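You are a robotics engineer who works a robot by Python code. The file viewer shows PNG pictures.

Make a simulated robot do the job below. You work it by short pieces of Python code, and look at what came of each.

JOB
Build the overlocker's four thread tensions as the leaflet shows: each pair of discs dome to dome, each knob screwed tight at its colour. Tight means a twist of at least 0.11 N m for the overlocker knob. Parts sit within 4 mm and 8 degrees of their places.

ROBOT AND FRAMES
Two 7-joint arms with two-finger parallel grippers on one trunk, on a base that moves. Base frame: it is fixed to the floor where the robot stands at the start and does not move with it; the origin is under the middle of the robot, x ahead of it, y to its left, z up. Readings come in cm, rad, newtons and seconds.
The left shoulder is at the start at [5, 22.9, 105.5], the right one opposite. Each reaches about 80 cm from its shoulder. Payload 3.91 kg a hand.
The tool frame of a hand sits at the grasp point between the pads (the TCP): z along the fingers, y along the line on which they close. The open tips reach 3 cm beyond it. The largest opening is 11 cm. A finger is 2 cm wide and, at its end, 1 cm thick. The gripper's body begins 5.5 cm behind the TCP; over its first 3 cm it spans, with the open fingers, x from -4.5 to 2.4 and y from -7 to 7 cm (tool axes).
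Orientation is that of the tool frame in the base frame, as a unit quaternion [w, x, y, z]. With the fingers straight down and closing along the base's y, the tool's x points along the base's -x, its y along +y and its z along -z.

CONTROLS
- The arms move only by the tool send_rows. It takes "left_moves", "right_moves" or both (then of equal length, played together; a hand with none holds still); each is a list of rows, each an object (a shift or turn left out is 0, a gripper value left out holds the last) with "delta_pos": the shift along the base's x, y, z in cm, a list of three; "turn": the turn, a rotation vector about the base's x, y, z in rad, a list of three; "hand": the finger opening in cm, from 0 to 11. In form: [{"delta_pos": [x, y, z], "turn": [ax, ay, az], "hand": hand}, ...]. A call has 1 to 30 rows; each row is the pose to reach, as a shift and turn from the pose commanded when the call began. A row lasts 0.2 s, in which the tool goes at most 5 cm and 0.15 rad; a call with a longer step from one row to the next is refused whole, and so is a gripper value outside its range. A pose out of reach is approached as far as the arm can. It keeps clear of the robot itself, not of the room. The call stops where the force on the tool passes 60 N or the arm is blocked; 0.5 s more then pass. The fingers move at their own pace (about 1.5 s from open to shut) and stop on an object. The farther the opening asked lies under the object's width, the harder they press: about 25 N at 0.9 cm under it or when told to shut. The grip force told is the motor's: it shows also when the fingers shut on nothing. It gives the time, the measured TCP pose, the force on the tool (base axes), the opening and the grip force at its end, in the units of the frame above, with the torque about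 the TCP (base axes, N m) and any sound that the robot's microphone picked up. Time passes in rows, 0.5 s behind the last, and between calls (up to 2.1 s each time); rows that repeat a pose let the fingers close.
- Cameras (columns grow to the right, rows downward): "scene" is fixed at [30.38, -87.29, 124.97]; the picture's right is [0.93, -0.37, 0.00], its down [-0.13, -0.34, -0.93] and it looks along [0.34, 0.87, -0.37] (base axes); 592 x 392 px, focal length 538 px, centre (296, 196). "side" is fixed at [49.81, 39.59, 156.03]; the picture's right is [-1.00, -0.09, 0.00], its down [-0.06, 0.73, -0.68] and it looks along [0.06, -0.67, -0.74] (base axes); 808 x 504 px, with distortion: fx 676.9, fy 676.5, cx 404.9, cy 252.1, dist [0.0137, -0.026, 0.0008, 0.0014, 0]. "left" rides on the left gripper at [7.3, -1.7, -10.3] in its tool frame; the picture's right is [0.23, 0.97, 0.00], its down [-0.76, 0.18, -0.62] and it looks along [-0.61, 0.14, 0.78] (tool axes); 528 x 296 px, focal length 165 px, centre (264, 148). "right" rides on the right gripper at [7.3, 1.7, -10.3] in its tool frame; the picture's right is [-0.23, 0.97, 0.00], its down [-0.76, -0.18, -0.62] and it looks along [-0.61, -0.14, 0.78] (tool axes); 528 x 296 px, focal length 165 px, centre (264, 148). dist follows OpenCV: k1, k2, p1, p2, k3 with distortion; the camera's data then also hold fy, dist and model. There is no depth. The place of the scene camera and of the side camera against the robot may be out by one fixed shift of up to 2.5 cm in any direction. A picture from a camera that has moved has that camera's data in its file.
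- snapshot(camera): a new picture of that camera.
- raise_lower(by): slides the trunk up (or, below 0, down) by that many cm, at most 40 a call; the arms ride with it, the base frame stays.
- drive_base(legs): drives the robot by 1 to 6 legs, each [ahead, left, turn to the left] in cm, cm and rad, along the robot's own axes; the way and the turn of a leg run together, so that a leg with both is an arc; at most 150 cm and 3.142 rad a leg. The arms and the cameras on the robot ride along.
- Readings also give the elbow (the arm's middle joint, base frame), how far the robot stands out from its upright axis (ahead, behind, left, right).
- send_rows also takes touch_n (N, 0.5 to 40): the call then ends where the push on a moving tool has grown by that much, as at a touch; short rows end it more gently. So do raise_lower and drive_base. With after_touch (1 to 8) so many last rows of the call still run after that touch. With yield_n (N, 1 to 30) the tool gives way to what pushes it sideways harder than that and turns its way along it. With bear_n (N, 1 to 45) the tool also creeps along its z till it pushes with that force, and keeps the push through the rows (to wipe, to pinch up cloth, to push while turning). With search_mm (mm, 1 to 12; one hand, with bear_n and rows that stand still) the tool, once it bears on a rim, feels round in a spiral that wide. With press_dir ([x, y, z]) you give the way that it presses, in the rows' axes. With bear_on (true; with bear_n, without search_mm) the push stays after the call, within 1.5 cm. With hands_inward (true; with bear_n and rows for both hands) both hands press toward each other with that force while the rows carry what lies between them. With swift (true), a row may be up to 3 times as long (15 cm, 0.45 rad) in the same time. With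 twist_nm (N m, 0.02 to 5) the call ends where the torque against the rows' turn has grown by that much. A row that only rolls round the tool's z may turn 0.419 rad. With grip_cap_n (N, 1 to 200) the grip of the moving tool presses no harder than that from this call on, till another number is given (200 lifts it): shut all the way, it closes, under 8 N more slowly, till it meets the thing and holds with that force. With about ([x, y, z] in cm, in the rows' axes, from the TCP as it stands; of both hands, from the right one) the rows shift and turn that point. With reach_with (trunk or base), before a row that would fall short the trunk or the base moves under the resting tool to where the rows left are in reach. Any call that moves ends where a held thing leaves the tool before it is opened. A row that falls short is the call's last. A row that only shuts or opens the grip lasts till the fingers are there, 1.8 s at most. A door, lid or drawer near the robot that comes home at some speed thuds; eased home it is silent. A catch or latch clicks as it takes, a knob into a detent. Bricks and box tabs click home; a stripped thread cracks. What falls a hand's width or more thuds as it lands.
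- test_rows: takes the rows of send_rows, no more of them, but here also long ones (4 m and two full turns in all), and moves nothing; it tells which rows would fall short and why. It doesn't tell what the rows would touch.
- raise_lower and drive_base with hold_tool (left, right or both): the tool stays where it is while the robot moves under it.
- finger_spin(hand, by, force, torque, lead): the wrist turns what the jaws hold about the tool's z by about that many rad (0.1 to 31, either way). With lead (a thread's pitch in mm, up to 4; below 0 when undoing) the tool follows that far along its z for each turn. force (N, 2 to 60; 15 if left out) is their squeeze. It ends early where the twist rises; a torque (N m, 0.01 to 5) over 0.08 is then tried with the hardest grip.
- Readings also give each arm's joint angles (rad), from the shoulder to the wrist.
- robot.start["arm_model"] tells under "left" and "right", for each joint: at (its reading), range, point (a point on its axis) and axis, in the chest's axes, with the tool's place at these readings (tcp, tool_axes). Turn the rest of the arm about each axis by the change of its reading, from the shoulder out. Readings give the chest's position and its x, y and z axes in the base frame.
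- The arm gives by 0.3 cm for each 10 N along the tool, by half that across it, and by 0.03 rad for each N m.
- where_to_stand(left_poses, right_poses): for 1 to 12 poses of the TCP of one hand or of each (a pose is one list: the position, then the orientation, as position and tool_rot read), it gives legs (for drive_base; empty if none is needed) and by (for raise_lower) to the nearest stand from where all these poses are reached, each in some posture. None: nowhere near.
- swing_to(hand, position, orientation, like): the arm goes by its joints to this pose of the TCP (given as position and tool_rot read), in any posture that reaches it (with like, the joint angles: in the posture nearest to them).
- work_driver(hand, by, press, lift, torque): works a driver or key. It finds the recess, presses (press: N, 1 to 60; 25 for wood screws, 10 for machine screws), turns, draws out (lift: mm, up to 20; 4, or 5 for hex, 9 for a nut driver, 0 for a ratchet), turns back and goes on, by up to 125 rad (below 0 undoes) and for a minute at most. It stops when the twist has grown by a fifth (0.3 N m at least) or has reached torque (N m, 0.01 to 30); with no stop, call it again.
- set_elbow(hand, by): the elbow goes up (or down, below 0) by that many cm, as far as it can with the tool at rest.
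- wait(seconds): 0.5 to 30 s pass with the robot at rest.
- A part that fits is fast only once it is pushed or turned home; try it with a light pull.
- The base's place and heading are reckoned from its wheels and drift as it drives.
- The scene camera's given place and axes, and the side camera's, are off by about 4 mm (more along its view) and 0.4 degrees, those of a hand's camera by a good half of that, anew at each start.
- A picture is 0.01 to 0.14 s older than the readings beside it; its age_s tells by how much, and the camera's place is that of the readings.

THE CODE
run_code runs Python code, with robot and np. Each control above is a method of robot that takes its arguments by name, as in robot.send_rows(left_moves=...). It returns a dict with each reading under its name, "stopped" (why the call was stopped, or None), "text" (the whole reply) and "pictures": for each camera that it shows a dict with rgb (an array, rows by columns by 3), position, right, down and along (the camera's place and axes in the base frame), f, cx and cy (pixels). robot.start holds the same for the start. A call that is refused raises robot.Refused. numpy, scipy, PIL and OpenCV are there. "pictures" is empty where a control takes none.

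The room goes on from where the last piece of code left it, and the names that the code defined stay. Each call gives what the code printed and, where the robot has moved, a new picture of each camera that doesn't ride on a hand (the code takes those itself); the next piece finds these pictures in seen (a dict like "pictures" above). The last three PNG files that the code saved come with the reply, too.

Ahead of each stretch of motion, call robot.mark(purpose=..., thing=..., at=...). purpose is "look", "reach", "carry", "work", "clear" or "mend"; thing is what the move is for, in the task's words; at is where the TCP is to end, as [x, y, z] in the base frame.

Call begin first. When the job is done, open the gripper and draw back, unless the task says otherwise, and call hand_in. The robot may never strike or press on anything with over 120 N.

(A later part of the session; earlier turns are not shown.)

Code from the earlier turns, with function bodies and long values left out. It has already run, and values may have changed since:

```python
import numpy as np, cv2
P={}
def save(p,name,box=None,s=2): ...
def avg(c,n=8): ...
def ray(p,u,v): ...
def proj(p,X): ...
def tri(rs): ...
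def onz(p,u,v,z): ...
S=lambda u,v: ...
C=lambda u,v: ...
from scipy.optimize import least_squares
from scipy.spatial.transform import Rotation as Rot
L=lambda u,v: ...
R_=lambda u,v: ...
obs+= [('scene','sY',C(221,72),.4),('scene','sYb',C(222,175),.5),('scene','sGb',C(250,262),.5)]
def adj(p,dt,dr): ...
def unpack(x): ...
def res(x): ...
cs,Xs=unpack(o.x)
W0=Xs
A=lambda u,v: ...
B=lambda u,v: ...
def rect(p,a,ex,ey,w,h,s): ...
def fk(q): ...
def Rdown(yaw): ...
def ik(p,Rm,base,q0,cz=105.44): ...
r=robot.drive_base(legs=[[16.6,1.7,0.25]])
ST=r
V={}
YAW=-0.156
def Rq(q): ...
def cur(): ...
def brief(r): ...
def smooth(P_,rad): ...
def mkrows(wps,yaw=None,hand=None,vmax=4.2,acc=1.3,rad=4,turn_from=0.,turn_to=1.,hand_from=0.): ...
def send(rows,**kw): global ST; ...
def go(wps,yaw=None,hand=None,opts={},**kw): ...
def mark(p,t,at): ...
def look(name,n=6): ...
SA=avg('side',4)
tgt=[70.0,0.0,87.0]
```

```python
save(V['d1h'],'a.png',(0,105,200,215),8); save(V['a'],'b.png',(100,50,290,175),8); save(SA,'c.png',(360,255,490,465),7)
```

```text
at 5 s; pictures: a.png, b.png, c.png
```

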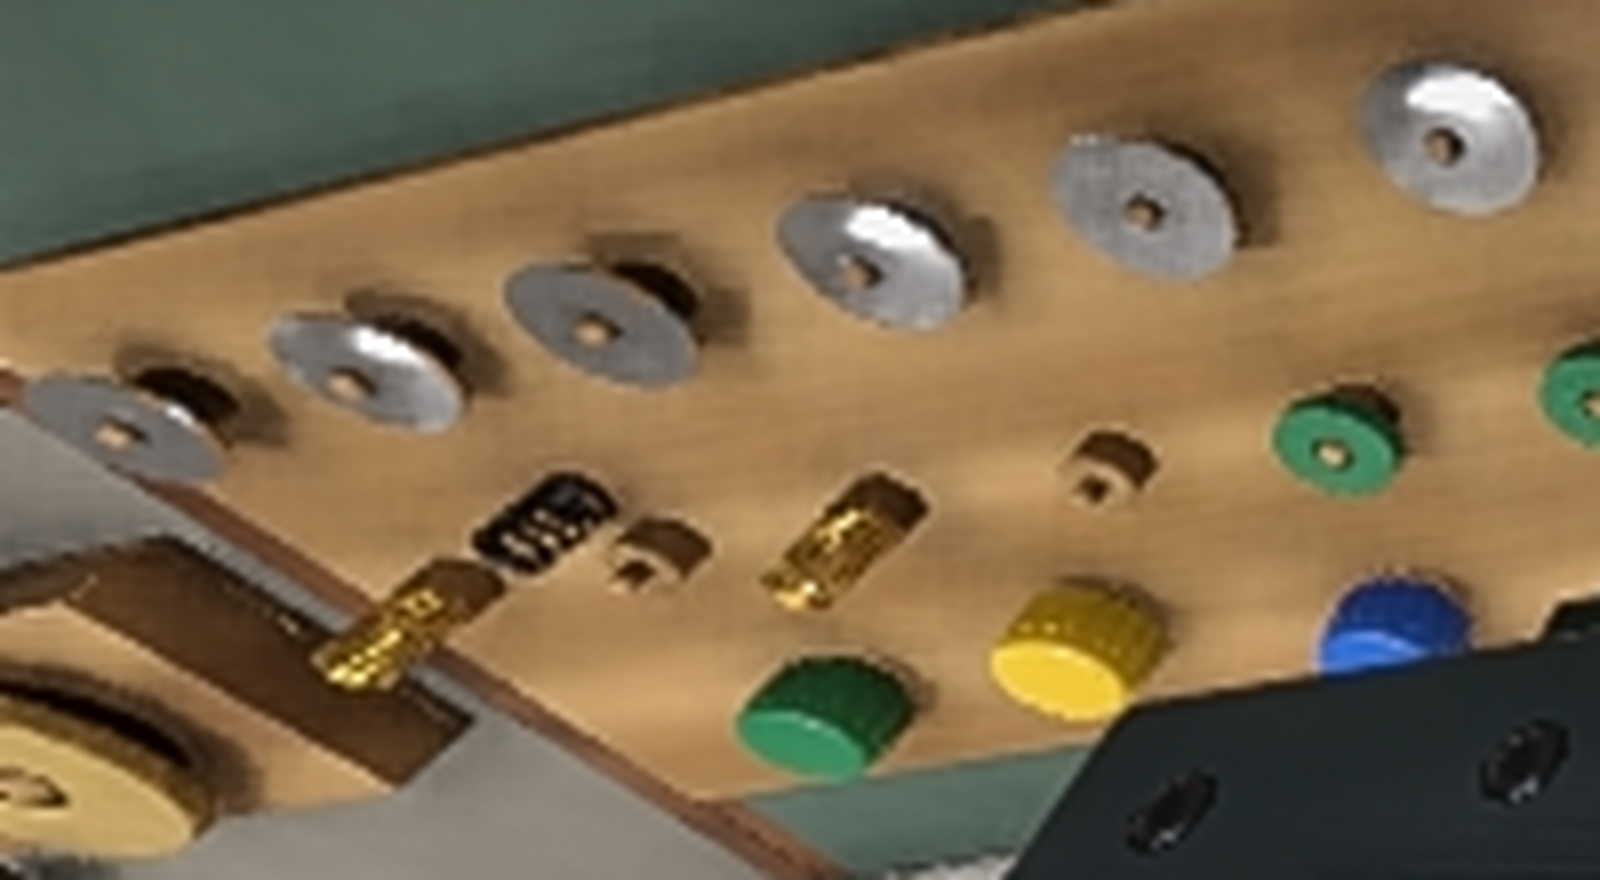

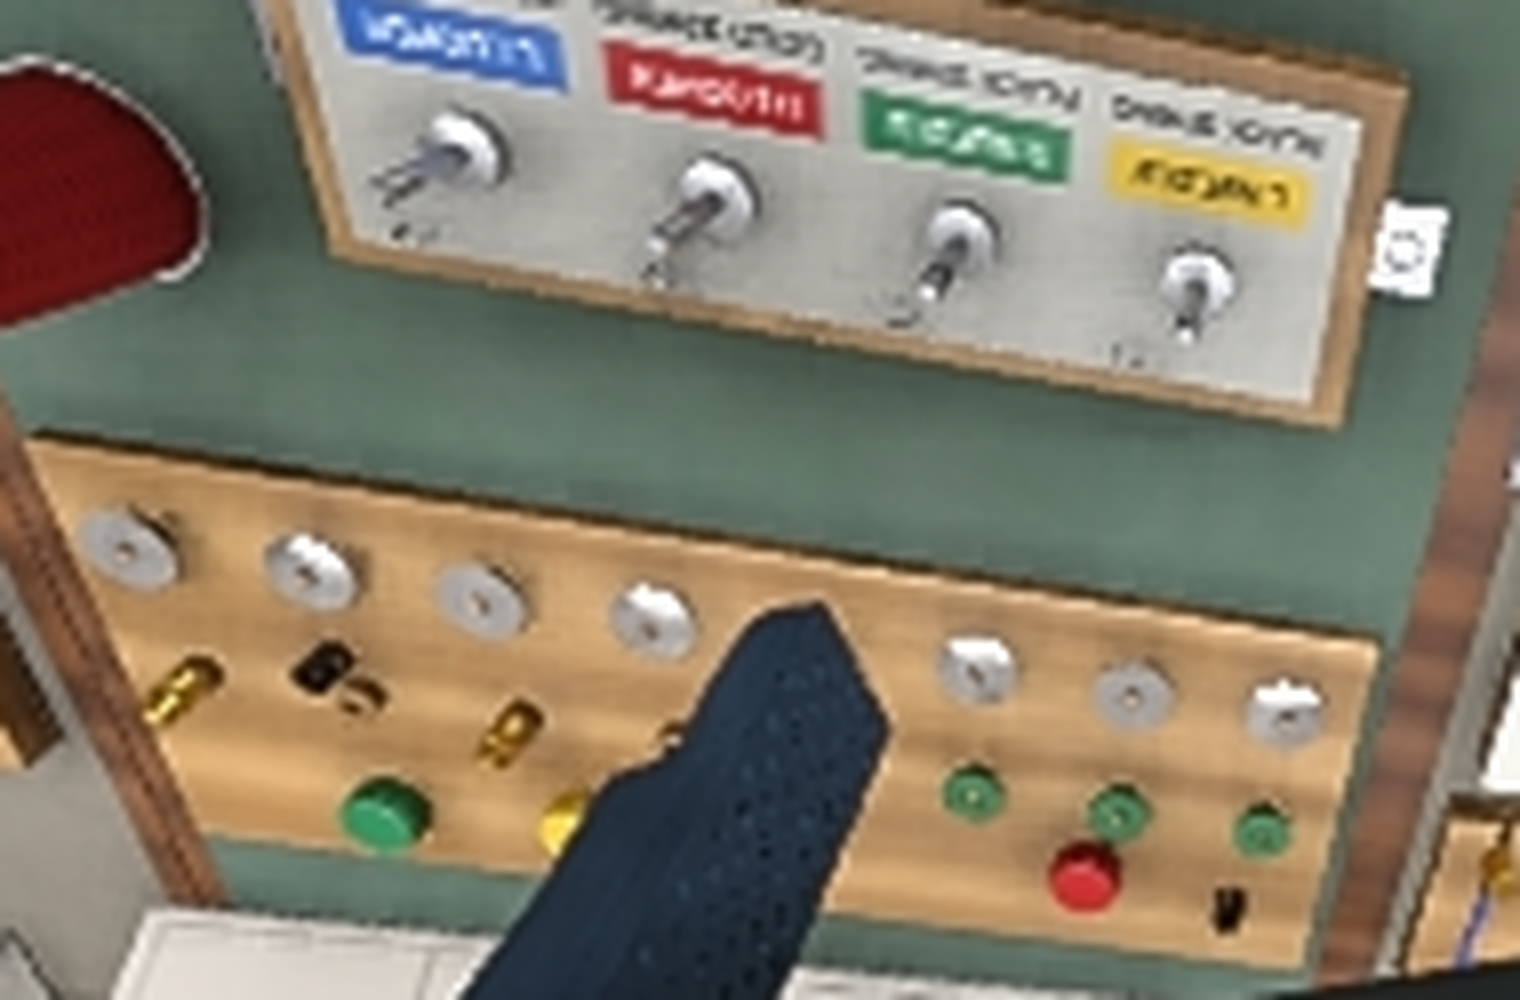

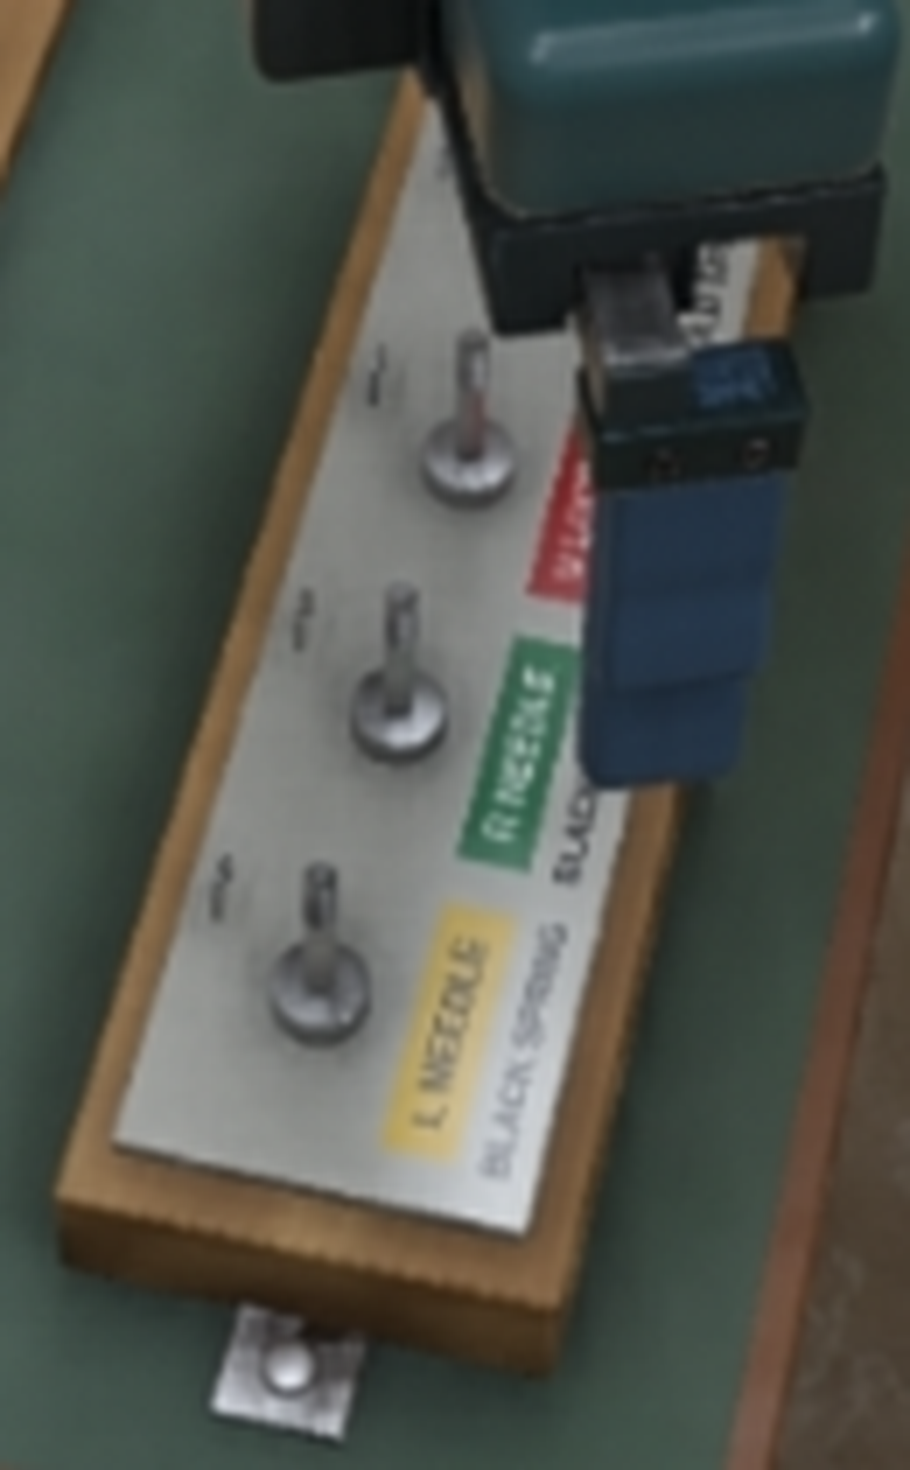

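```python
OB=[o for o in obs if o[0] in('side','scene')]
def add(view,org,s,d,sig=.35):
    for k,(u,v) in d.items(): OB.append((view,k,(org[0]+u/s,org[1]+v/s),sig))
add('side',(360,255),7,{'sY':(321,873),'sG':(401,592),'sYb':(320,982),'sGb':(398,707),'sRb':(469,459),'w1':(112,1141),'w2':(527,1233)})
add('scene',(200,215),5.5,{'w1':(305,138),'w2':(80,157),'w3':(165,585),'w4':(445,541)},.5)
add('side',(170,180),5,{'w3':(1506,487),'w4':(1258,443)},.5)
add('d1h',(0,105),8,{'d8':(113,436),'d7':(345,383),'d6':(591,331),'d5':(853,272),'d4':(1141,213),'d3':(1441,147),'f4':(1331,454),'ky':(1058,682),'kg':(800,743),'b2':(510,549),'g1':(797,590),'g2':(347,672)},.3)
add('d1h',(190,50),10,{'d2':(308,647),'d1':(749,554),'f1':(836,921),'f3':(101,1057),'c2':(945,205)},.25)
add('a',(100,50),8,{'d8':(125,550),'d7':(305,572),'d6':(479,601),'d5':(649,626),'d3':(974,675),'d2':(1131,697),'d1':(1285,718),'f1':(1262,833),'f2':(1118,816),'f3':(972,798),'kr':(1083,884),'kg':(379,824),'c2':(1377,645),'sYb':(1197,284),'sGb':(960,238),'sRb':(715,197),'sBb':(461,150),'sY':(1186,333),'sG':(929,293),'sR':(657,247),'sB':(383,192),'w1':(1311,403),'w2':(1362,119),'w4':(355,236)},.4)
FO=[('a',(1,-1),11.0,(100+820/8,50+602/8)),('a',(-1,-1),11.0,(100+888/8,50+728/8)),('a',(1,1),11.0,(815/2.5,250/2.5)),('a',(-1,1),11.0,(817/2.5,297/2.5)),('d1h',(1,-1),4.18,(238,118)),('d1h',(-1,-1),4.18,(244,133.5)),('d1h',(1,1),4.18,(286.2,107.3))]
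def ext_of(v):
    Rc=np.c_[v['right'],v['down'],v['along']]; return v['R'].T@(v['position']-v['tcp']),v['R'].T@Rc
for k in V: print(k,ext_of(V[k])[0].round(3),ext_of(V[k])[1].T.round(4).tolist())
t0=np.mean([ext_of(v)[0] for v in V.values()],0); Rc0=Rot.from_matrix([ext_of(v)[1] for v in V.values()]).mean().as_matrix()
EXT=np.zeros(6)
def hcam(v,e=None,d=np.zeros(6)):
    e=EXT if e is None else e
    Rt=Rot.from_rotvec(d[3:]).as_matrix()@v['R']; Rc=Rt@Rot.from_rotvec(e[3:]).as_matrix()@Rc0
    return dict(position=v['tcp']+d[:3]+Rt@(t0+e[:3]),right=Rc[:,0],down=Rc[:,1],along=Rc[:,2],f=v['f'],cx=v['cx'],cy=v['cy'],rgb=v['rgb'])
W=dict(W0); W.update(w1=np.array([59,0,81.]),w2=np.array([51,1,81.]),w3=np.array([47.5,-23,81.]),w4=np.array([55,-24,81.]))
def BA(verbose=True):
    global EXT,W,FC,FING,DV
    nm=sorted({o[1] for o in OB}); hv=sorted({o[0] for o in OB}-{'side','scene'}); n0=3+12+6+3+6*len(hv)
    def un(x):
        c={k:adj(P[k],x[:3]+x[3+6*i:6+6*i],x[6+6*i:9+6*i]) for i,k in enumerate(['scene','side'])}
        for i,k in enumerate(hv): c[k]=hcam(V[k],x[15:21],x[24+6*i:30+6*i])
        return c,dict(zip(nm,x[n0:].reshape(-1,3)))
    tool=dict(V['a'],tcp=np.zeros(3),R=np.eye(3))
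    def rs(x):
        c,X=un(x); r=[x[:3]/2,x[3:6]/.35,x[6:9]/.007,x[9:12]/.35,x[12:15]/.007,x[15:18]/.2,x[18:21]/.004,(x[21:24]-[.9,3,0])/[.2,.3,.1]]
        for i in range(len(hv)): r+=[x[24+6*i:27+6*i]/.03,x[27+6*i:30+6*i]/.0012]
        for v in c:
            oo=[o for o in OB if o[0]==v]; r.append(((proj(c[v],np.array([X[o[1]] for o in oo]))-np.array([o[2] for o in oo]))/np.array([o[3] for o in oo])[:,None]).ravel())
        tc=hcam(tool,x[15:21])
        for v,(sx,sy),w,uv in FO: r.append((proj(tc,[sx*x[21],sy*(w/2+x[23]),x[22]])[0]-uv)/.5)
        for s in 'YGRB': r.append((X['s'+s][:2]-X['s'+s+'b'][:2])/.01)
        return np.concatenate(r)
    x0=np.r_[np.zeros(21),.9,3,0,np.zeros(6*len(hv)),np.concatenate([W[k] for k in nm])]
    o=least_squares(rs,x0,loss='soft_l1',f_scale=1.5); c,X=un(o.x); W.update(X); EXT=o.x[15:21]; FC=c; FING=o.x[21:24]
    sd=np.sqrt(np.diag(np.linalg.inv(o.jac.T@o.jac)))
    print('cost',round(o.cost,1),'n',len(o.fun),'ext',EXT.round(3),'sd',sd[15:21].round(3),'fing',FING.round(2),sd[21:24].round(2))
    if verbose:
        for i,k in enumerate(nm): print(k,X[k].round(2),sd[n0+3*i:n0+3*i+3].round(2))
    for v,k,uv,s in OB:
        e=proj(c[v],X[k])[0]-uv
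        if np.abs(e).max()>.7: print('  resid',v,k,e.round(1))
BA()
```

```text
a [  7.276   1.57  -10.31 ] [[-0.2257, 0.9741, 0.0004], [-0.7626, -0.1763, -0.6225], [-0.6064, -0.1407, 0.7827]]
d1h [  7.17    1.527 -10.18 ] [[-0.2276, 0.9737, -0.0007], [-0.7611, -0.1782, -0.6236], [-0.6073, -0.1413, 0.7817]]
cost 30.1 n 300 ext [ 0.126  0.17  -0.005  0.001 -0.002 -0.002] sd [0.078 0.039 0.17  0.002 0.002 0.002] fing [0.91 3.   0.07] [0.03 0.19 0.04]
b1 [79.11 -2.17 80.38] [0.11 0.08 0.22]
b2 [ 68.75 -31.87  80.33] [0.1  0.11 0.2 ]
c1 [83.32  0.65 78.72] [0.12 0.09 0.23]
c2 [67.72  3.13 78.81] [0.08 0.05 0.21]
c3 [ 61.23 -38.08  78.72] [0.11 0.13 0.21]
cone [ 53.86 -32.53  88.81] [0.1  0.12 0.21]
d1 [7.002e+01 3.000e-02 8.006e+01] [0.09 0.05 0.21]
d2 [69.21 -5.11 80.  ] [0.08 0.06 0.2 ]
d3 [ 68.38 -10.2   80.05] [0.08 0.07 0.2 ]
d4 [ 67.6  -15.34  79.98] [0.08 0.08 0.2 ]
d5 [ 66.74 -20.5   79.98] [0.08 0.09 0.2 ]
d6 [ 65.96 -25.61  80.  ] [0.09 0.1  0.2 ]
d7 [ 65.15 -30.78  79.95] [0.09 0.11 0.2 ]
d8 [ 64.35 -35.9   79.98] [0.1  0.12 0.2 ]
f1 [75.12 -0.79 80.09] [0.1  0.06 0.21]
f2 [74.36 -5.95 80.03] [0.1  0.08 0.21]
f3 [ 73.52 -11.02  80.09] [0.09 0.08 0.2 ]
f4 [ 72.71 -16.16  80.06] [0.09 0.09 0.2 ]
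g1 [ 71.09 -26.42  81.2 ] [0.09 0.11 0.2 ]
g2 [ 69.5  -36.67  81.23] [0.1  0.13 0.21]
kb [ 77.48 -18.98  80.5 ] [0.11 0.1  0.21]
kg [ 74.9  -32.21  80.52] [0.1  0.12 0.21]
kr [77.36 -7.41 80.47] [0.1  0.08 0.21]
ky [ 75.3  -25.24  80.57] [0.1 0.1 0.2]
p1 [ 71.89 -21.27  79.82] [0.1 0.1 0.2]
p2 [ 70.27 -31.54  79.85] [0.11 0.12 0.21]
pc [ 46.37 -23.6   80.58] [0.1  0.12 0.21]
sB [ 52.21 -20.08  85.35] [0.09 0.09 0.2 ]
sBb [ 52.21 -20.08  81.71] [0.09 0.09 0.2 ]
sG [54.07 -8.31 85.37] [0.08 0.07 0.2 ]
sGb [54.06 -8.31 81.67] [0.08 0.07 0.21]
sR [ 53.15 -14.2   85.33] [0.08 0.08 0.2 ]
sRb [ 53.15 -14.2   81.64] [0.08 0.08 0.2 ]
sY [55.   -2.38 85.35] [0.08 0.06 0.2 ]
sYb [55.   -2.38 81.75] [0.08 0.06 0.21]
w1 [58.42  0.61 81.03] [0.09 0.07 0.21]
w2 [51.14  1.77 81.14] [0.09 0.07 0.22]
w3 [ 47.3  -22.88  81.02] [0.11 0.12 0.21]
w4 [ 54.5  -23.91  81.13] [0.1  0.11 0.21]
  resid scene sYb [ 0.8 -0.3]
  resid scene w1 [-1. -0.]
at 5 s; pictures: none, as the robot has not moved
```

```python
for i in range(3):
    r=robot.snapshot(camera='right'); p=r['pictures']['right']; print({k:v for k,v in r.items() if k not in('pictures',)}); print(p['position'],p['along'],p['age_s'])
print(V['d1h']['position'],V['d1h']['tcp'])
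print(ST['text'])
q=np.array(ST['right_joint angles']);t,Rm,_=fk(q);A_=np.array(ST['chest axes']);print(A_.T@t+ST['chest position'])
```

```text
{'stopped': None, 'text': 'taken', 'taken': ''}
[62.95  2.57 97.21] [ 0.5784 -0.2329 -0.7817] 0.042
{'stopped': None, 'text': 'taken', 'taken': ''}
[62.95  2.57 97.21] [ 0.5784 -0.2329 -0.7817] 0.042
{'stopped': None, 'text': 'taken', 'taken': ''}
[62.95  2.57 97.21] [ 0.5784 -0.2329 -0.7817] 0.042
[62.95  2.57 97.21] [ 6.980e+01 -4.000e-02  8.703e+01]
t: 4.6
left_position: [60.82, 34.69, 100.21]
left_tool_rot: [0.0, -0.124, 0.992, 0.0]
left_contact_force: [0.5, 0.6, 0.7]
left_wrist_torque: [0.04, 0.0, 0.01]
left_gripper_width: 11.03
left_finger_force: 0.1
left_joint angles: [1.644, 0.609, -1.236, 1.466, 1.593, -1.951, 0.873]
left_elbow: [36.91, 49.5, 108.18]
right_position: [69.8, -0.04, 87.03]
right_tool_rot: [0.0, 0.077, 0.997, 0.0]
right_contact_force: [0.0, -0.2, -0.9]
right_wrist_torque: [0.0, 0.01, -0.02]
right_gripper_width: 4.18
right_finger_force: 0.0
right_joint angles: [1.611, 0.628, -1.606, 1.548, -1.538, 1.56, -1.819]
right_elbow: [56.13, -26.97, 106.53]
right joints allow a turn about the tool's z of: [4.712, -1.047]
trunk travel left (down, up): [-27.5, 22.8]
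robot x, y, heading: [16.06, 3.99, 0.245]
stands out: [55.8, 29.5, 46.2, 45.8]
chest position: [16.29, 3.75, 105.33]
chest axes: [[0.9692, 0.2465, 0.0], [-0.2465, 0.9692, 0.0], [0.0, 0.0, 1.0]]
[ 6.98982598e+01 -1.47494447e-02  8.70545262e+01]
at 5 s; pictures: none, as the robot has not moved
```

```python
from scipy.ndimage import map_coordinates, gaussian_filter1d
def samp(img,uv): return np.stack([map_coordinates(img[...,c].astype(float),[uv[...,1]-.5,uv[...,0]-.5],order=3,mode='nearest') for c in range(3)],-1)
def edges(c,X,r,ang,span=2.0,key=None):
    cir=lambda rr:proj(c,np.c_[X[0]+rr*np.cos(ang),X[1]+rr*np.sin(ang),np.full(len(ang),X[2])])
    u=cir(r); t=np.gradient(u,axis=0); n=np.c_[t[:,1],-t[:,0]]; n/=np.linalg.norm(n,axis=1)[:,None]; n*=np.sign(((cir(r+.1)-u)*n).sum(1))[:,None]
    s=np.arange(-span,span+.01,.1); I=samp(c['rgb'],u[:,None]+s[None,:,None]*n[:,None])
    g=np.gradient(I,axis=1)*10; g=np.linalg.norm(g,axis=2) if key is None else -(g@np.array(key,float))
    j=g.argmax(1); ok=(j>0)&(j<len(s)-1); return u+s[j][:,None]*n,g.max(1)*ok
def fitc(c,X,r,key=None,fr=True,ang=None,span=2.0,gmin=8):
    X=np.array(X,float); ang=np.linspace(0,2*np.pi,72,endpoint=False) if ang is None else ang
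    for it in range(3):
        E,g=edges(c,X,r,ang,span if it==0 else min(span,1.5),key); m=g>gmin; Q=np.array([onz(c,*e,X[2])[:2] for e in E[m]])
        o=least_squares(lambda x:np.linalg.norm(Q-x[:2],axis=1)-(x[2] if fr else r),[X[0],X[1],r],loss='cauchy',f_scale=.025)
        X[:2]=o.x[:2]; r=o.x[2] if fr else r
    return X,r,np.median(np.abs(o.fun)),m.sum()
for k,z,key,r0 in [('d1',79.55,[-1,0,1.5],1.3),('d2',79.8,[-1,0,1.5],1.3),('d3',79.55,[-1,0,1.5],1.3),('d4',79.8,[-1,0,1.5],1.3),('f1',79.85,[-1,1,0],1.0),('f3',79.85,[-1,1,0],1.0)]:
    for dz in(-.2,0,.2):
        out=[]
        for v in['d1h','side','scene']:
            X,r,e,n=fitc(FC[v],[*W[k][:2],z+dz],r0,key); out.append(((X-W[k])[:2].round(2).tolist(),round(r,2),round(e,3)))
        print(k,round(z+dz,2),out)
```

```text
d1 79.35 [([0.19, -0.09], np.float64(1.32), np.float64(0.012)), ([0.12, -0.21], np.float64(1.3), np.float64(0.013)), ([0.31, 0.72], np.float64(1.23), np.float64(0.096))]
d1 79.55 [([0.11, -0.05], np.float64(1.31), np.float64(0.012)), ([0.07, -0.1], np.float64(1.3), np.float64(0.012)), ([0.23, 0.38], np.float64(1.28), np.float64(0.098))]
d1 79.75 [([0.02, -0.02], np.float64(1.29), np.float64(0.012)), ([0.02, -0.0], np.float64(1.3), np.float64(0.014)), ([-0.0, -0.07], np.float64(1.18), np.float64(0.082))]
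d2 79.6 [([0.12, -0.13], np.float64(1.33), np.float64(0.013)), ([0.08, -0.18], np.float64(1.32), np.float64(0.008)), ([0.25, 0.24], np.float64(1.13), np.float64(0.047))]
d2 79.8 [([0.05, -0.04], np.float64(1.32), np.float64(0.014)), ([0.04, -0.06], np.float64(1.31), np.float64(0.009)), ([0.08, -0.12], np.float64(1.12), np.float64(0.046))]
d2 80.0 [([-0.03, 0.05], np.float64(1.3), np.float64(0.014)), ([-0.01, 0.07], np.float64(1.31), np.float64(0.008)), ([0.17, -0.16], np.float64(1.36), np.float64(0.084))]
d3 79.35 [([0.18, -0.32], np.float64(1.32), np.float64(0.02)), ([0.14, -0.19], np.float64(1.25), np.float64(0.022)), ([0.14, 0.51], np.float64(1.33), np.float64(0.048))]
d3 79.55 [([0.12, -0.17], np.float64(1.31), np.float64(0.022)), ([0.1, -0.06], np.float64(1.25), np.float64(0.024)), ([0.15, 0.09], np.float64(1.16), np.float64(0.036))]
d3 79.75 [([0.05, -0.02], np.float64(1.29), np.float64(0.021)), ([0.05, 0.08], np.float64(1.25), np.float64(0.024)), ([-0.01, -0.24], np.float64(1.15), np.float64(0.029))]
d4 79.6 [([0.09, -0.32], np.float64(1.35), np.float64(0.026)), ([0.06, -0.23], np.float64(1.3), np.float64(0.018)), ([0.21, 0.35], np.float64(1.18), np.float64(0.052))]
d4 79.8 [([0.03, -0.11], np.float64(1.33), np.float64(0.024)), ([0.01, -0.08], np.float64(1.3), np.float64(0.017)), ([0.04, 0.02], np.float64(1.17), np.float64(0.056))]
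d4 80.0 [([-0.02, 0.1], np.float64(1.32), np.float64(0.024)), ([-0.03, 0.07], np.float64(1.3), np.float64(0.018)), ([-0.11, -0.29], np.float64(1.17), np.float64(0.059))]
f1 79.65 [([0.26, -0.07], np.float64(1.07), np.float64(0.018)), ([0.12, -0.14], np.float64(1.06), np.float64(0.02)), ([0.4, 0.71], np.float64(1.04), np.float64(0.067))]
f1 79.85 [([0.11, -0.03], np.float64(1.06), np.float64(0.018)), ([0.05, -0.03], np.float64(1.06), np.float64(0.024)), ([-0.1, 0.41], np.float64(1.31), np.float64(0.053))]
f1 80.05 [([-0.03, 0.02], np.float64(1.05), np.float64(0.018)), ([-0.01, 0.08], np.float64(1.05), np.float64(0.023)), ([0.03, -0.02], np.float64(1.01), np.float64(0.059))]
f3 79.65 [([0.22, -0.27], np.float64(1.07), np.float64(0.041)), ([0.08, -0.19], np.float64(1.06), np.float64(0.034)), ([0.32, 0.43], np.float64(1.15), np.float64(0.098))]
f3 79.85 [([0.1, -0.1], np.float64(1.06), np.float64(0.043)), ([0.02, -0.04], np.float64(1.06), np.float64(0.033)), ([0.01, 0.1], np.float64(1.11), np.float64(0.083))]
f3 80.05 [([-0.02, 0.07], np.float64(1.06), np.float64(0.039)), ([-0.04, 0.1], np.float64(1.06), np.float64(0.034)), ([-0.06, -0.24], np.float64(1.14), np.float64(0.104))]
at 5 s; pictures: none, as the robot has not moved
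```

```python
def tcp_of(c):
    Rc=np.c_[c['right'],c['down'],c['along']]; Rt=Rc@(Rot.from_rotvec(EXT[3:]).as_matrix()@Rc0).T; return c['position']-Rt@(t0+EXT[:3]),Rt
c=hcam(V['d1h']); X,r_,e,n=fitc(c,[*W['d1'][:2],79.75],1.3,[-1,0,1.5]); print(X,r_,tcp_of(c)[0])
tg=np.array([X[0],X[1],82.25])
mark('reach','lower tension disc',tg)
go([[tg[0],tg[1],84.5],tg],hand=3.8,acc=.8,rad=2)
look('d1g',4); c=hcam(V['d1g']); print(fitc(c,X,1.3,[-1,0,1.5]),V['d1g']['tcp'])
save(V['d1g'],'b.png',(200,70,330,170),10)
```

```text
[ 7.00464767e+01 -6.87998944e-03  7.97500000e+01] 1.292118031216048 [ 6.980e+01 -4.000e-02  8.703e+01]
t 5.9 stop None p [70.19, 0.12, 82.28] rot [ 0.     0.    -0.152] F [0.4, -0.1, -1.0] T [-0.02, 0.02, 0.05] w 3.77 g 0.1 q [ 1.53  0.62 -1.64  1.52 -1.6   1.48 -1.83]
   ["right joints allow a turn about the tool's z of: [4.712, -1.047]"]
(array([70.07066747,  0.12023167, 79.75      ]), np.float64(1.3011240439559522), np.float64(0.011495849702255478), np.int64(69)) [70.19  0.12 82.28]
at 6 s; pictures: scene, side, b.png
```

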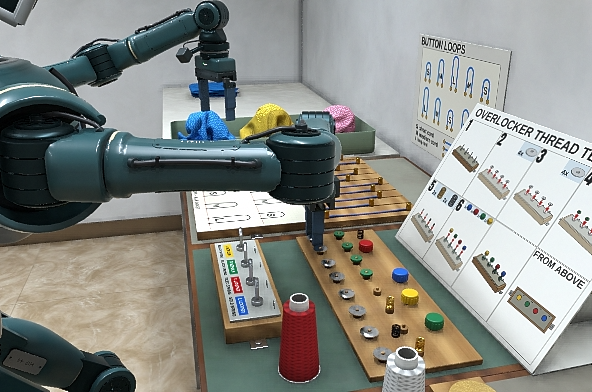

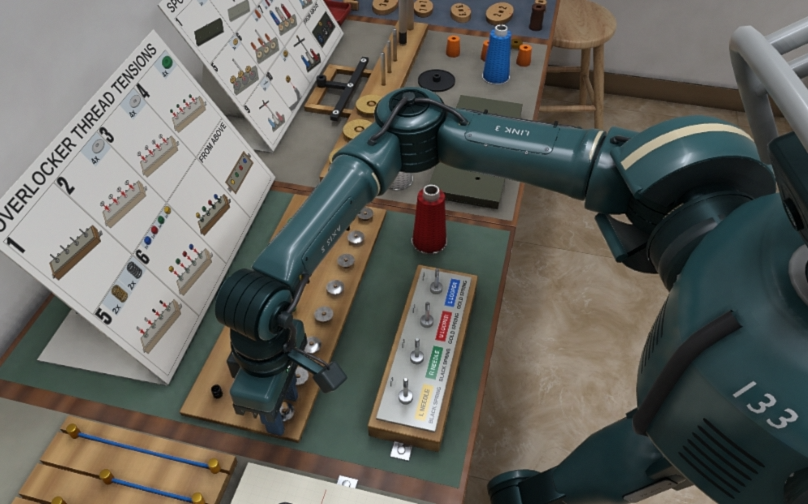

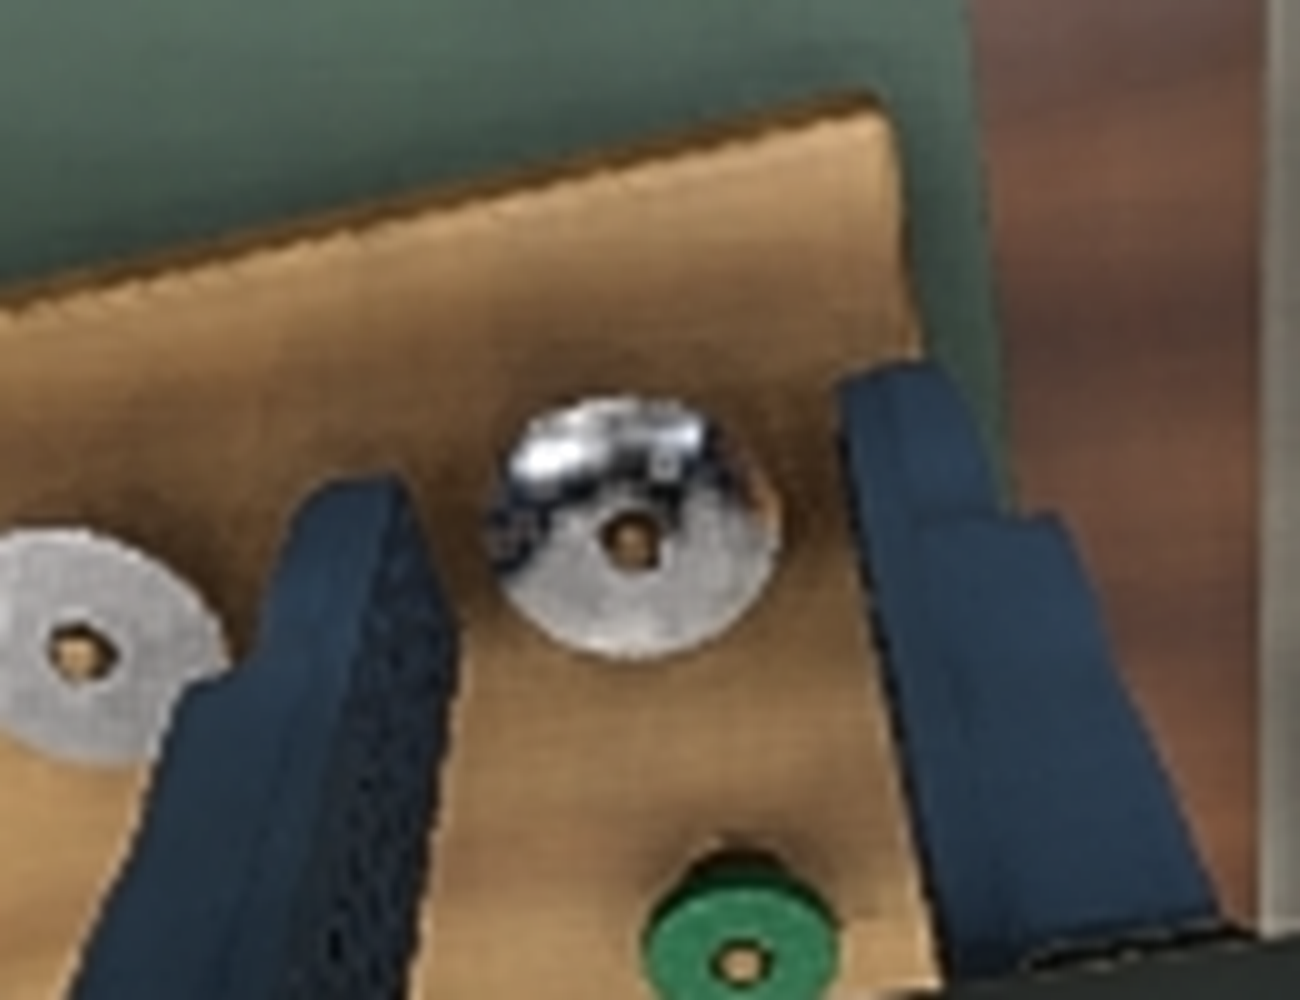

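```python
send([{'hand':1.8}])
look('d1c',4); c=hcam(V['d1c']); X,r_,e,n=fitc(c,X,1.3,[-1,0,1.5]); print(X,r_,e,n, V['d1c']['R'].T@(X-V['d1c']['tcp']))
save(V['d1c'],'b.png',(200,70,330,170),10)
```

```text
t 6.7 stop None p [70.19, 0.1, 82.28] rot [ 0.     0.    -0.152] F [-1.0, 0.6, 0.1] T [-0.01, 0.0, 0.0] w 2.5 g 18.1 q [ 1.53  0.62 -1.64  1.52 -1.6   1.48 -1.83]
   ["right joints allow a turn about the tool's z of: [4.712, -1.047]"]
[70.0737207   0.11937173 79.75      ] 1.2993545844006182 0.011264248474015304 49 [1.17872054e-01 1.52267701e-03 2.53000000e+00]
at 7 s; pictures: scene, side, b.png
```

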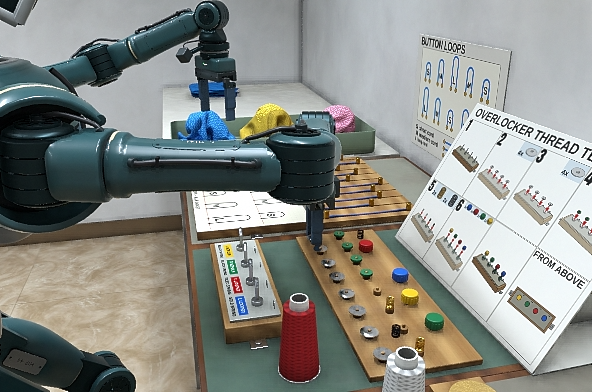

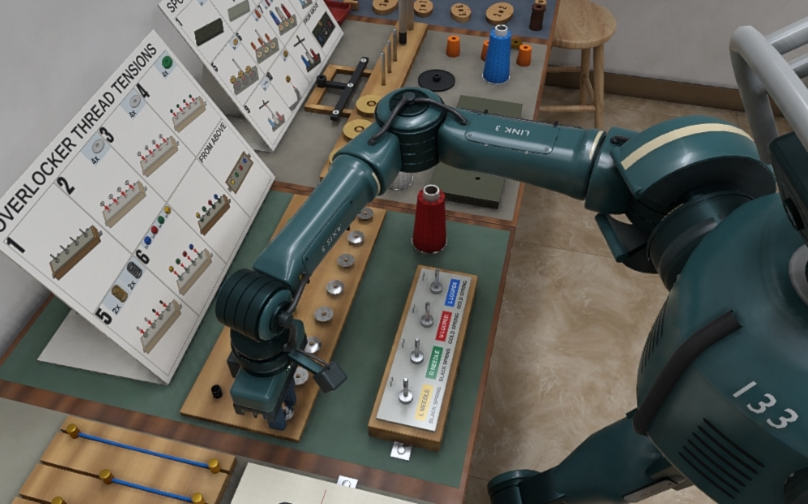

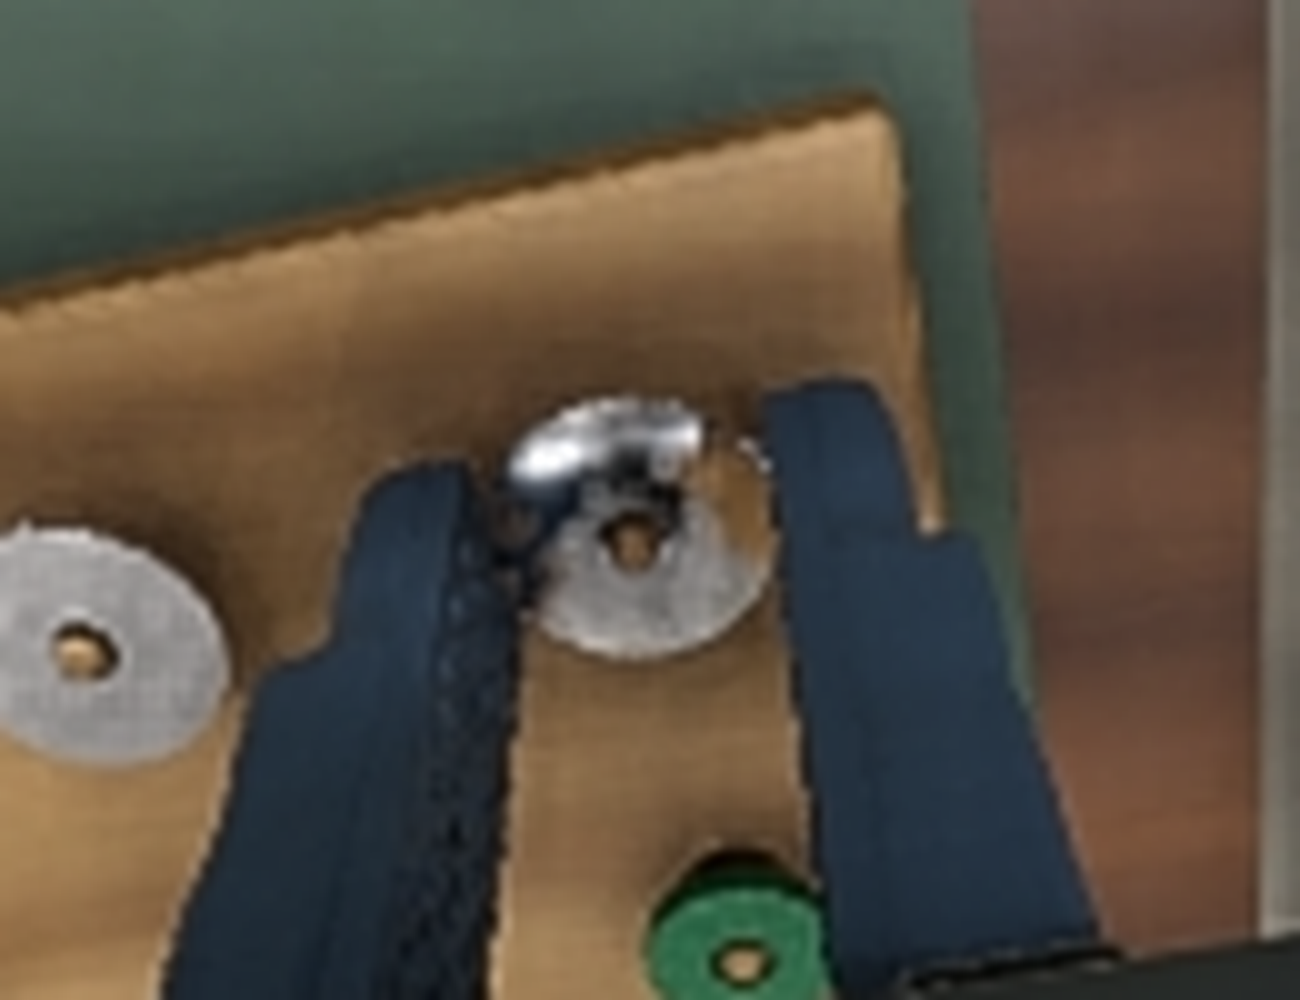

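```python
HELD=V['d1c']['R'].T@(X-V['d1c']['tcp'])
def over(s,h,yaw=None): return np.array([*W['s'+s][:2],W['s'+s][2]+h])-Rdown(YAW if yaw is None else yaw)@HELD
p,_=cur(); tg=over('Y',3.0)
mark('carry','lower tension disc',over('Y',-3.5))
go([p+[0,0,6],tg+[4,0,1],tg],rad=4,acc=1.0)
look('Y1'); save(V['Y1'],'a.png',s=2.5); save(V['Y1'],'b.png',(130,45,330,165),8)
print(V['Y1']['position'], hcam(V['Y1'],np.zeros(6))['position'],tg)
```

```text
t 8.9 stop None p [55.09, -2.49, 90.96] rot [ 0.     0.    -0.152] F [-0.9, -0.4, 0.6] T [0.01, 0.01, 0.01] w 2.5 g 18.8 q [ 1.7   0.82 -1.56  2.16 -1.44  1.61 -1.4 ]
   ["right joints allow a turn about the tool's z of: [4.363, -1.571]"]
[ 48.1    0.37 101.26] [ 48.18519824   0.13550952 101.205     ] [55.11332218 -2.40385068 90.87598907]
at 9 s; pictures: scene, side, a.png, b.png
```

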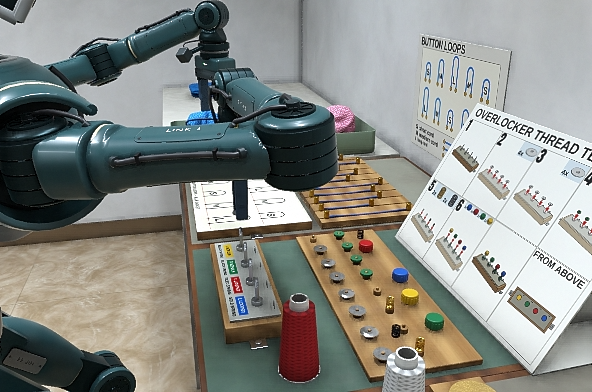

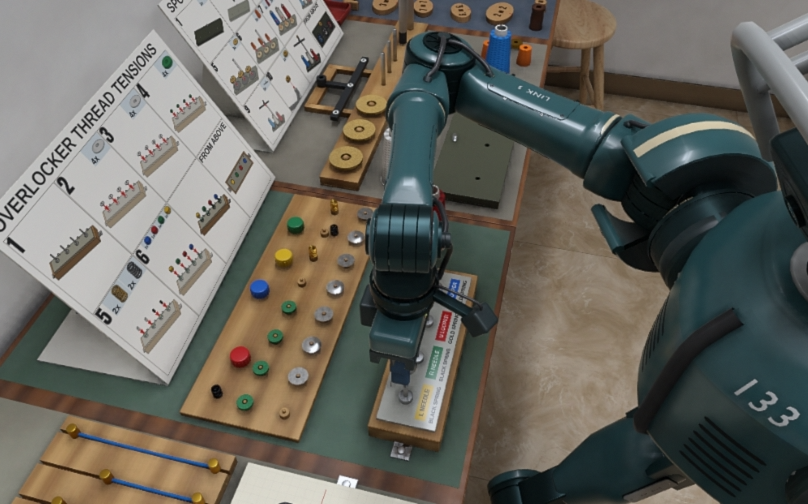

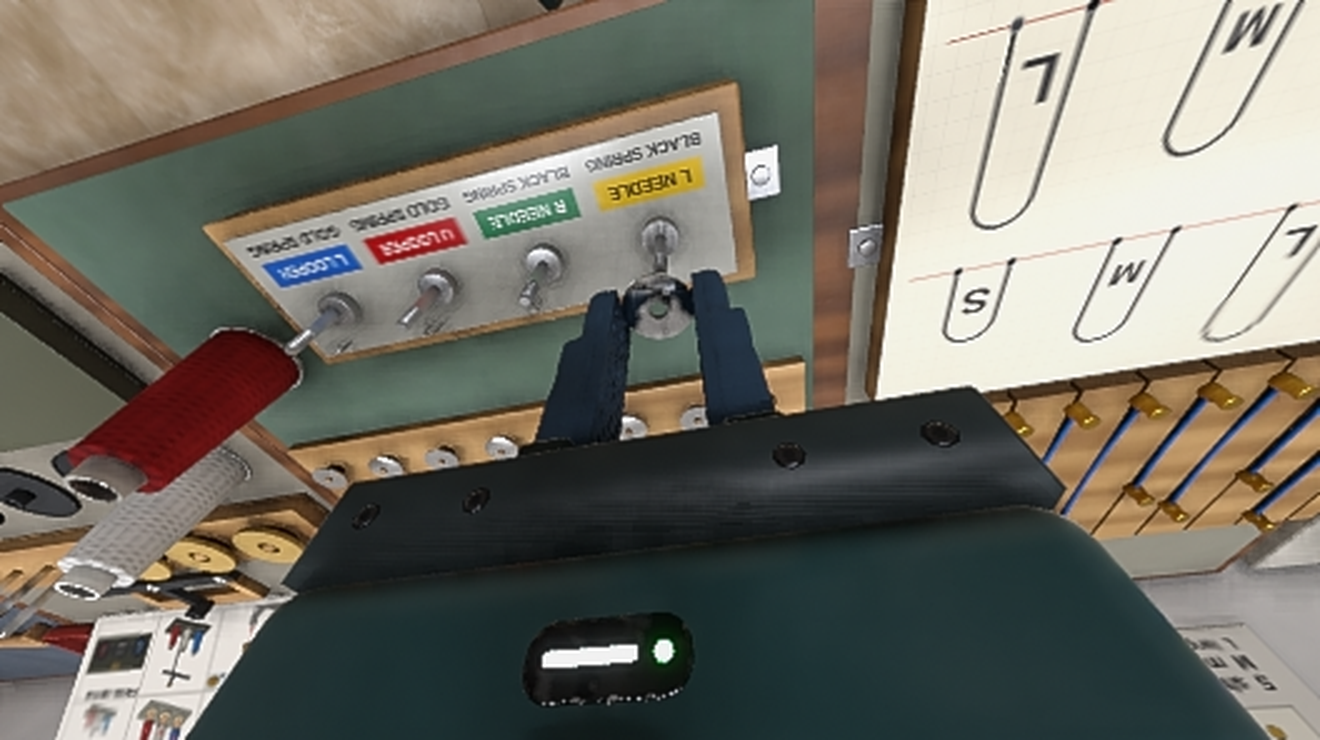

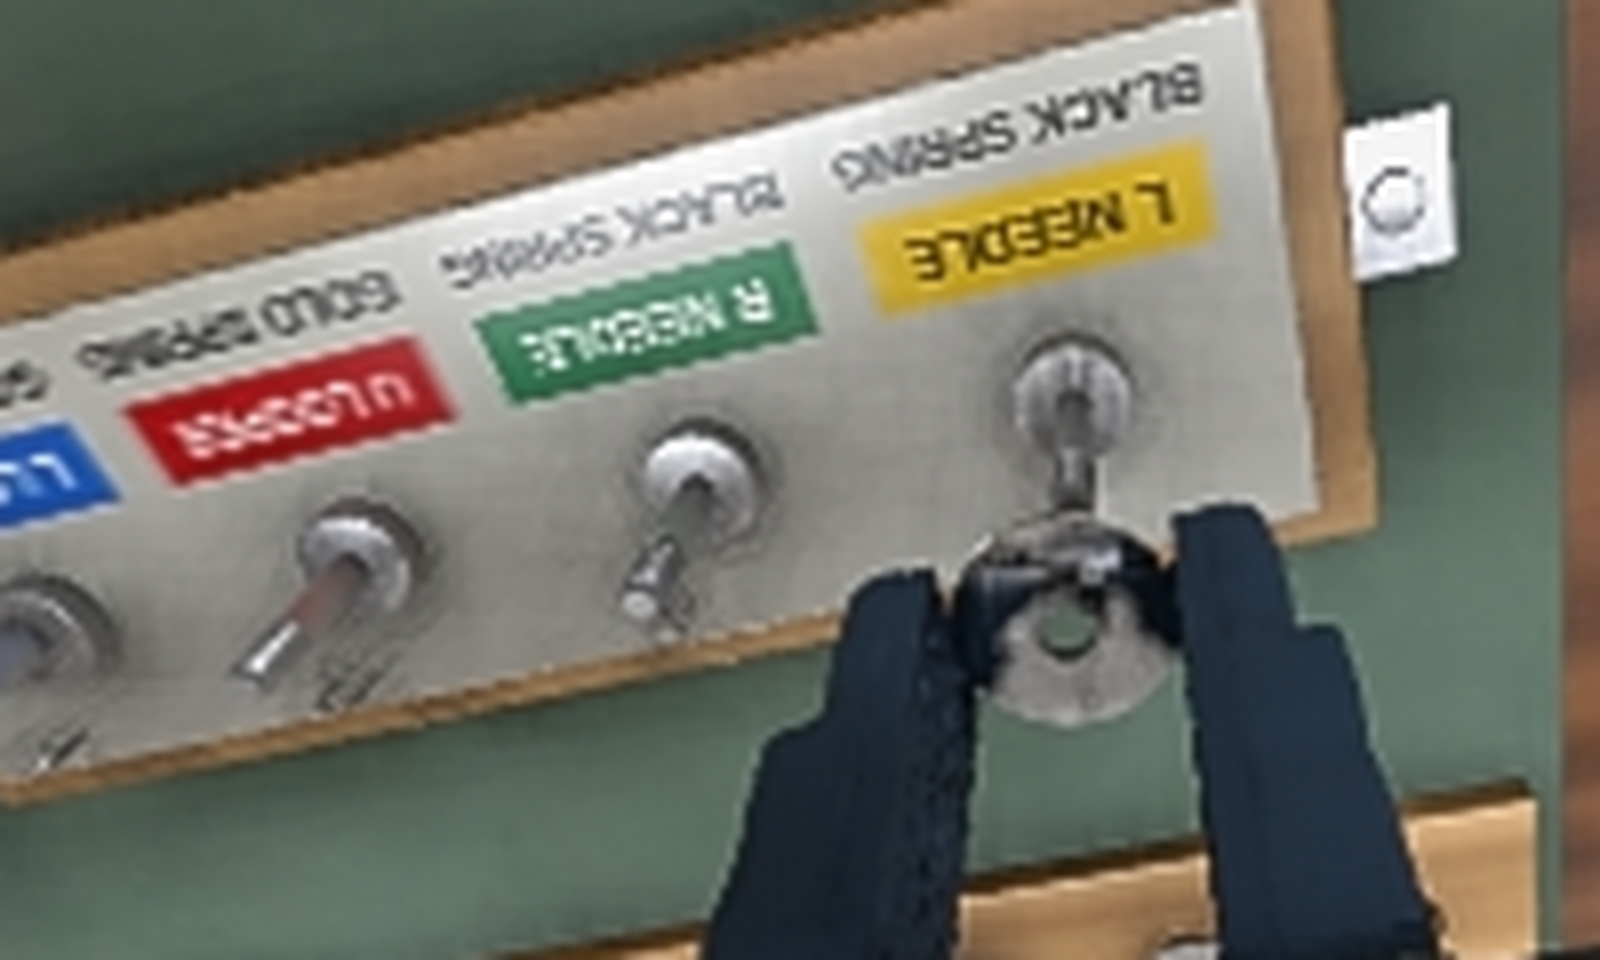

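```python
SB=avg('side',4)
U=np.array([np.sin(.156),np.cos(.156),0]); N=np.array([np.cos(.156),-np.sin(.156),0])
KEY={'Y':[.6,.4,-1],'G':[-1,.8,.2],'R':[1,-.5,-.5],'B':[-1,0,1]}
def lab_edges(c,X,a,b,key,span=2.0):
    Q=[];Nn=[]
    for t in np.linspace(-.85,.85,20):
        for sg in(1,-1): Q.append(X+t*a*U+sg*b*N);Nn.append(sg*N)
    for t in np.linspace(-.6,.6,6):
        for sg in(1,-1): Q.append(X+sg*a*U+t*b*N);Nn.append(sg*U)
    Q=np.array(Q);Nn=np.array(Nn);u=proj(c,Q);tt=proj(c,Q+.1*np.cross(Nn,[0,0,1]))-u;n=np.c_[tt[:,1],-tt[:,0]];n/=np.linalg.norm(n,axis=1)[:,None];n*=np.sign(((proj(c,Q+.1*Nn)-u)*n).sum(1))[:,None]
    s=np.arange(-span,span+.01,.1);I=samp(c['rgb'],u[:,None]+s[None,:,None]*n[:,None])@np.array(key,float)
    g=-np.gradient(I,axis=1)*10; j=g.argmax(1); ok=(g.max(1)>10)&(j>1)&(j<len(s)-2)
    w=np.clip(g-.4*g.max(1,keepdims=True),0,None)*(np.abs(s[None]-s[j][:,None])<1.5); sj=(w*s).sum(1)/(w.sum(1)+1e-9)
    return (u+sj[:,None]*n)[ok],Nn[ok]
def fitlab(c,X,s,a=2.25,b=.7):
    X=np.array(X,float)
    for it in range(4):
        E,Nn=lab_edges(c,X,a,b,KEY[s],3 if it<1 else 1.6)
        if len(E)<20: return None
        Q=np.array([onz(c,*e,X[2]) for e in E]);isu=np.abs(Nn@U)>.5
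        o=least_squares(lambda x:((Q-np.r_[x[:2],X[2]])*Nn).sum(1)-np.where(isu,x[2],x[3]),[*X[:2],a,b],loss='cauchy',f_scale=.03);X[:2]=o.x[:2];a,b=o.x[2:]
    return X,a,b,np.median(np.abs(o.fun)),len(E)
SD1=seen['side']
for s in 'YGRB': W['L'+s]=np.r_[(W['s'+s]-2.55*N)[:2],81.08]
cc={'Y1':hcam(V['Y1']),'a':FC['a'],'side':dict(FC['side'],rgb=SA['rgb']),'scene':FC['scene']}
for v,c in cc.items():
    for s in 'YGRB':
        c2=dict(c,rgb=P['side']['rgb']) if (v=='side' and s in 'RB') else c
        f=fitlab(c2,W['L'+s],s)
        if f: print(v,s,f[0].round(2),'rel',np.round([(f[0]-W['s'+s])@U,(f[0]-W['s'+s])@N],2),np.round(f[1:],3))
c=cc['Y1']
for s in 'YGRB':
    for z in(81.5,81.7): print(s,z,fitc(c,[*W['s'+s][:2],z],.8,[1,1,1],ang=np.linspace(1.3,4.7,50),span=1.2))
```

```text
Y1 Y [4.0112e+02 1.9000e-01 8.1080e+01] rel [ 56.32 341.52] [ 2.50800e+00 -3.43143e+02  5.00000e-03  2.00000e+01]
Y1 G [51.82 -8.01 81.08] rel [-0.05 -2.27] [2.504e+00 6.620e-01 5.000e-03 5.200e+01]
Y1 R [ 50.9  -13.94  81.08] rel [-0.09 -2.26] [2.503e+00 6.670e-01 6.000e-03 5.200e+01]
Y1 B [76.85 36.22 81.08] rel [59.45 15.6 ] [ 2.5130e+00 -1.7162e+01  9.0000e-03  2.0000e+01]
a Y [52.76 -1.99 81.08] rel [ 0.05 -2.27] [2.519e+00 6.950e-01 1.000e-02 5.200e+01]
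a G [51.82 -7.92 81.08] rel [ 0.04 -2.28] [2.526e+00 6.770e-01 1.300e-02 5.200e+01]
a R [ 50.88 -13.84  81.08] rel [ 0.01 -2.3 ] [2.524e+00 6.870e-01 9.000e-03 5.200e+01]
a B [ 49.93 -19.76  81.08] rel [-0.03 -2.3 ] [2.528e+00 6.890e-01 7.000e-03 5.200e+01]
side Y [52.7  -2.03 81.08] rel [-0.01 -2.33] [2.516e+00 6.860e-01 6.000e-03 5.200e+01]
side G [51.75 -7.94 81.08] rel [ 0.   -2.34] [2.502e+00 6.710e-01 8.000e-03 5.000e+01]
side B [ 49.88 -19.77  81.08] rel [-0.05 -2.35] [2.501e+00 6.800e-01 6.000e-03 5.200e+01]
scene Y [52.77 -1.86 81.08] rel [ 0.17 -2.29] [2.534e+00 6.850e-01 9.000e-03 5.200e+01]
scene G [51.81 -7.86 81.08] rel [ 0.09 -2.3 ] [2.539e+00 6.630e-01 2.200e-02 5.200e+01]
scene R [ 50.89 -13.74  81.08] rel [ 0.1  -2.31] [2.524e+00 6.610e-01 1.900e-02 5.200e+01]
scene B [ 49.94 -19.69  81.08] rel [ 0.03 -2.3 ] [2.525e+00 6.630e-01 2.300e-02 5.200e+01]
Y 81.5 (array([55.14897424, -2.47655356, 81.5       ]), np.float64(0.8824017757175703), np.float64(0.011088733725102329), np.int64(50))
Y 81.7 (array([55.08018432, -2.44887444, 81.7       ]), np.float64(0.8745906467738748), np.float64(0.01049700382800739), np.int64(50))
G 81.5 (array([54.22779592, -8.45808567, 81.5       ]), np.float64(0.8627046902983799), np.float64(0.011496846097377167), np.int64(50))
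G 81.7 (array([54.16286432, -8.36761863, 81.7       ]), np.float64(0.8531504613369787), np.float64(0.010705089579893134), np.int64(50))
R 81.5 (array([ 53.26241775, -14.39334889,  81.5       ]), np.float64(0.8082018468605159), np.float64(0.014527564295278461), np.int64(49))
R 81.7 (array([ 53.21317869, -14.24274013,  81.7       ]), np.float64(0.802586101718485), np.float64(0.014018706140448867), np.int64(49))
B 81.5 (array([ 52.56396801, -20.28093267,  81.5       ]), np.float64(1.015922274632227), np.float64(0.029669808287125177), np.int64(41))
B 81.7 (array([ 52.22438715, -20.12872584,  81.7       ]), np.float64(0.7405116838191028), np.float64(0.017234754040491906), np.int64(49))
at 9 s; pictures: none, as the robot has not moved
```

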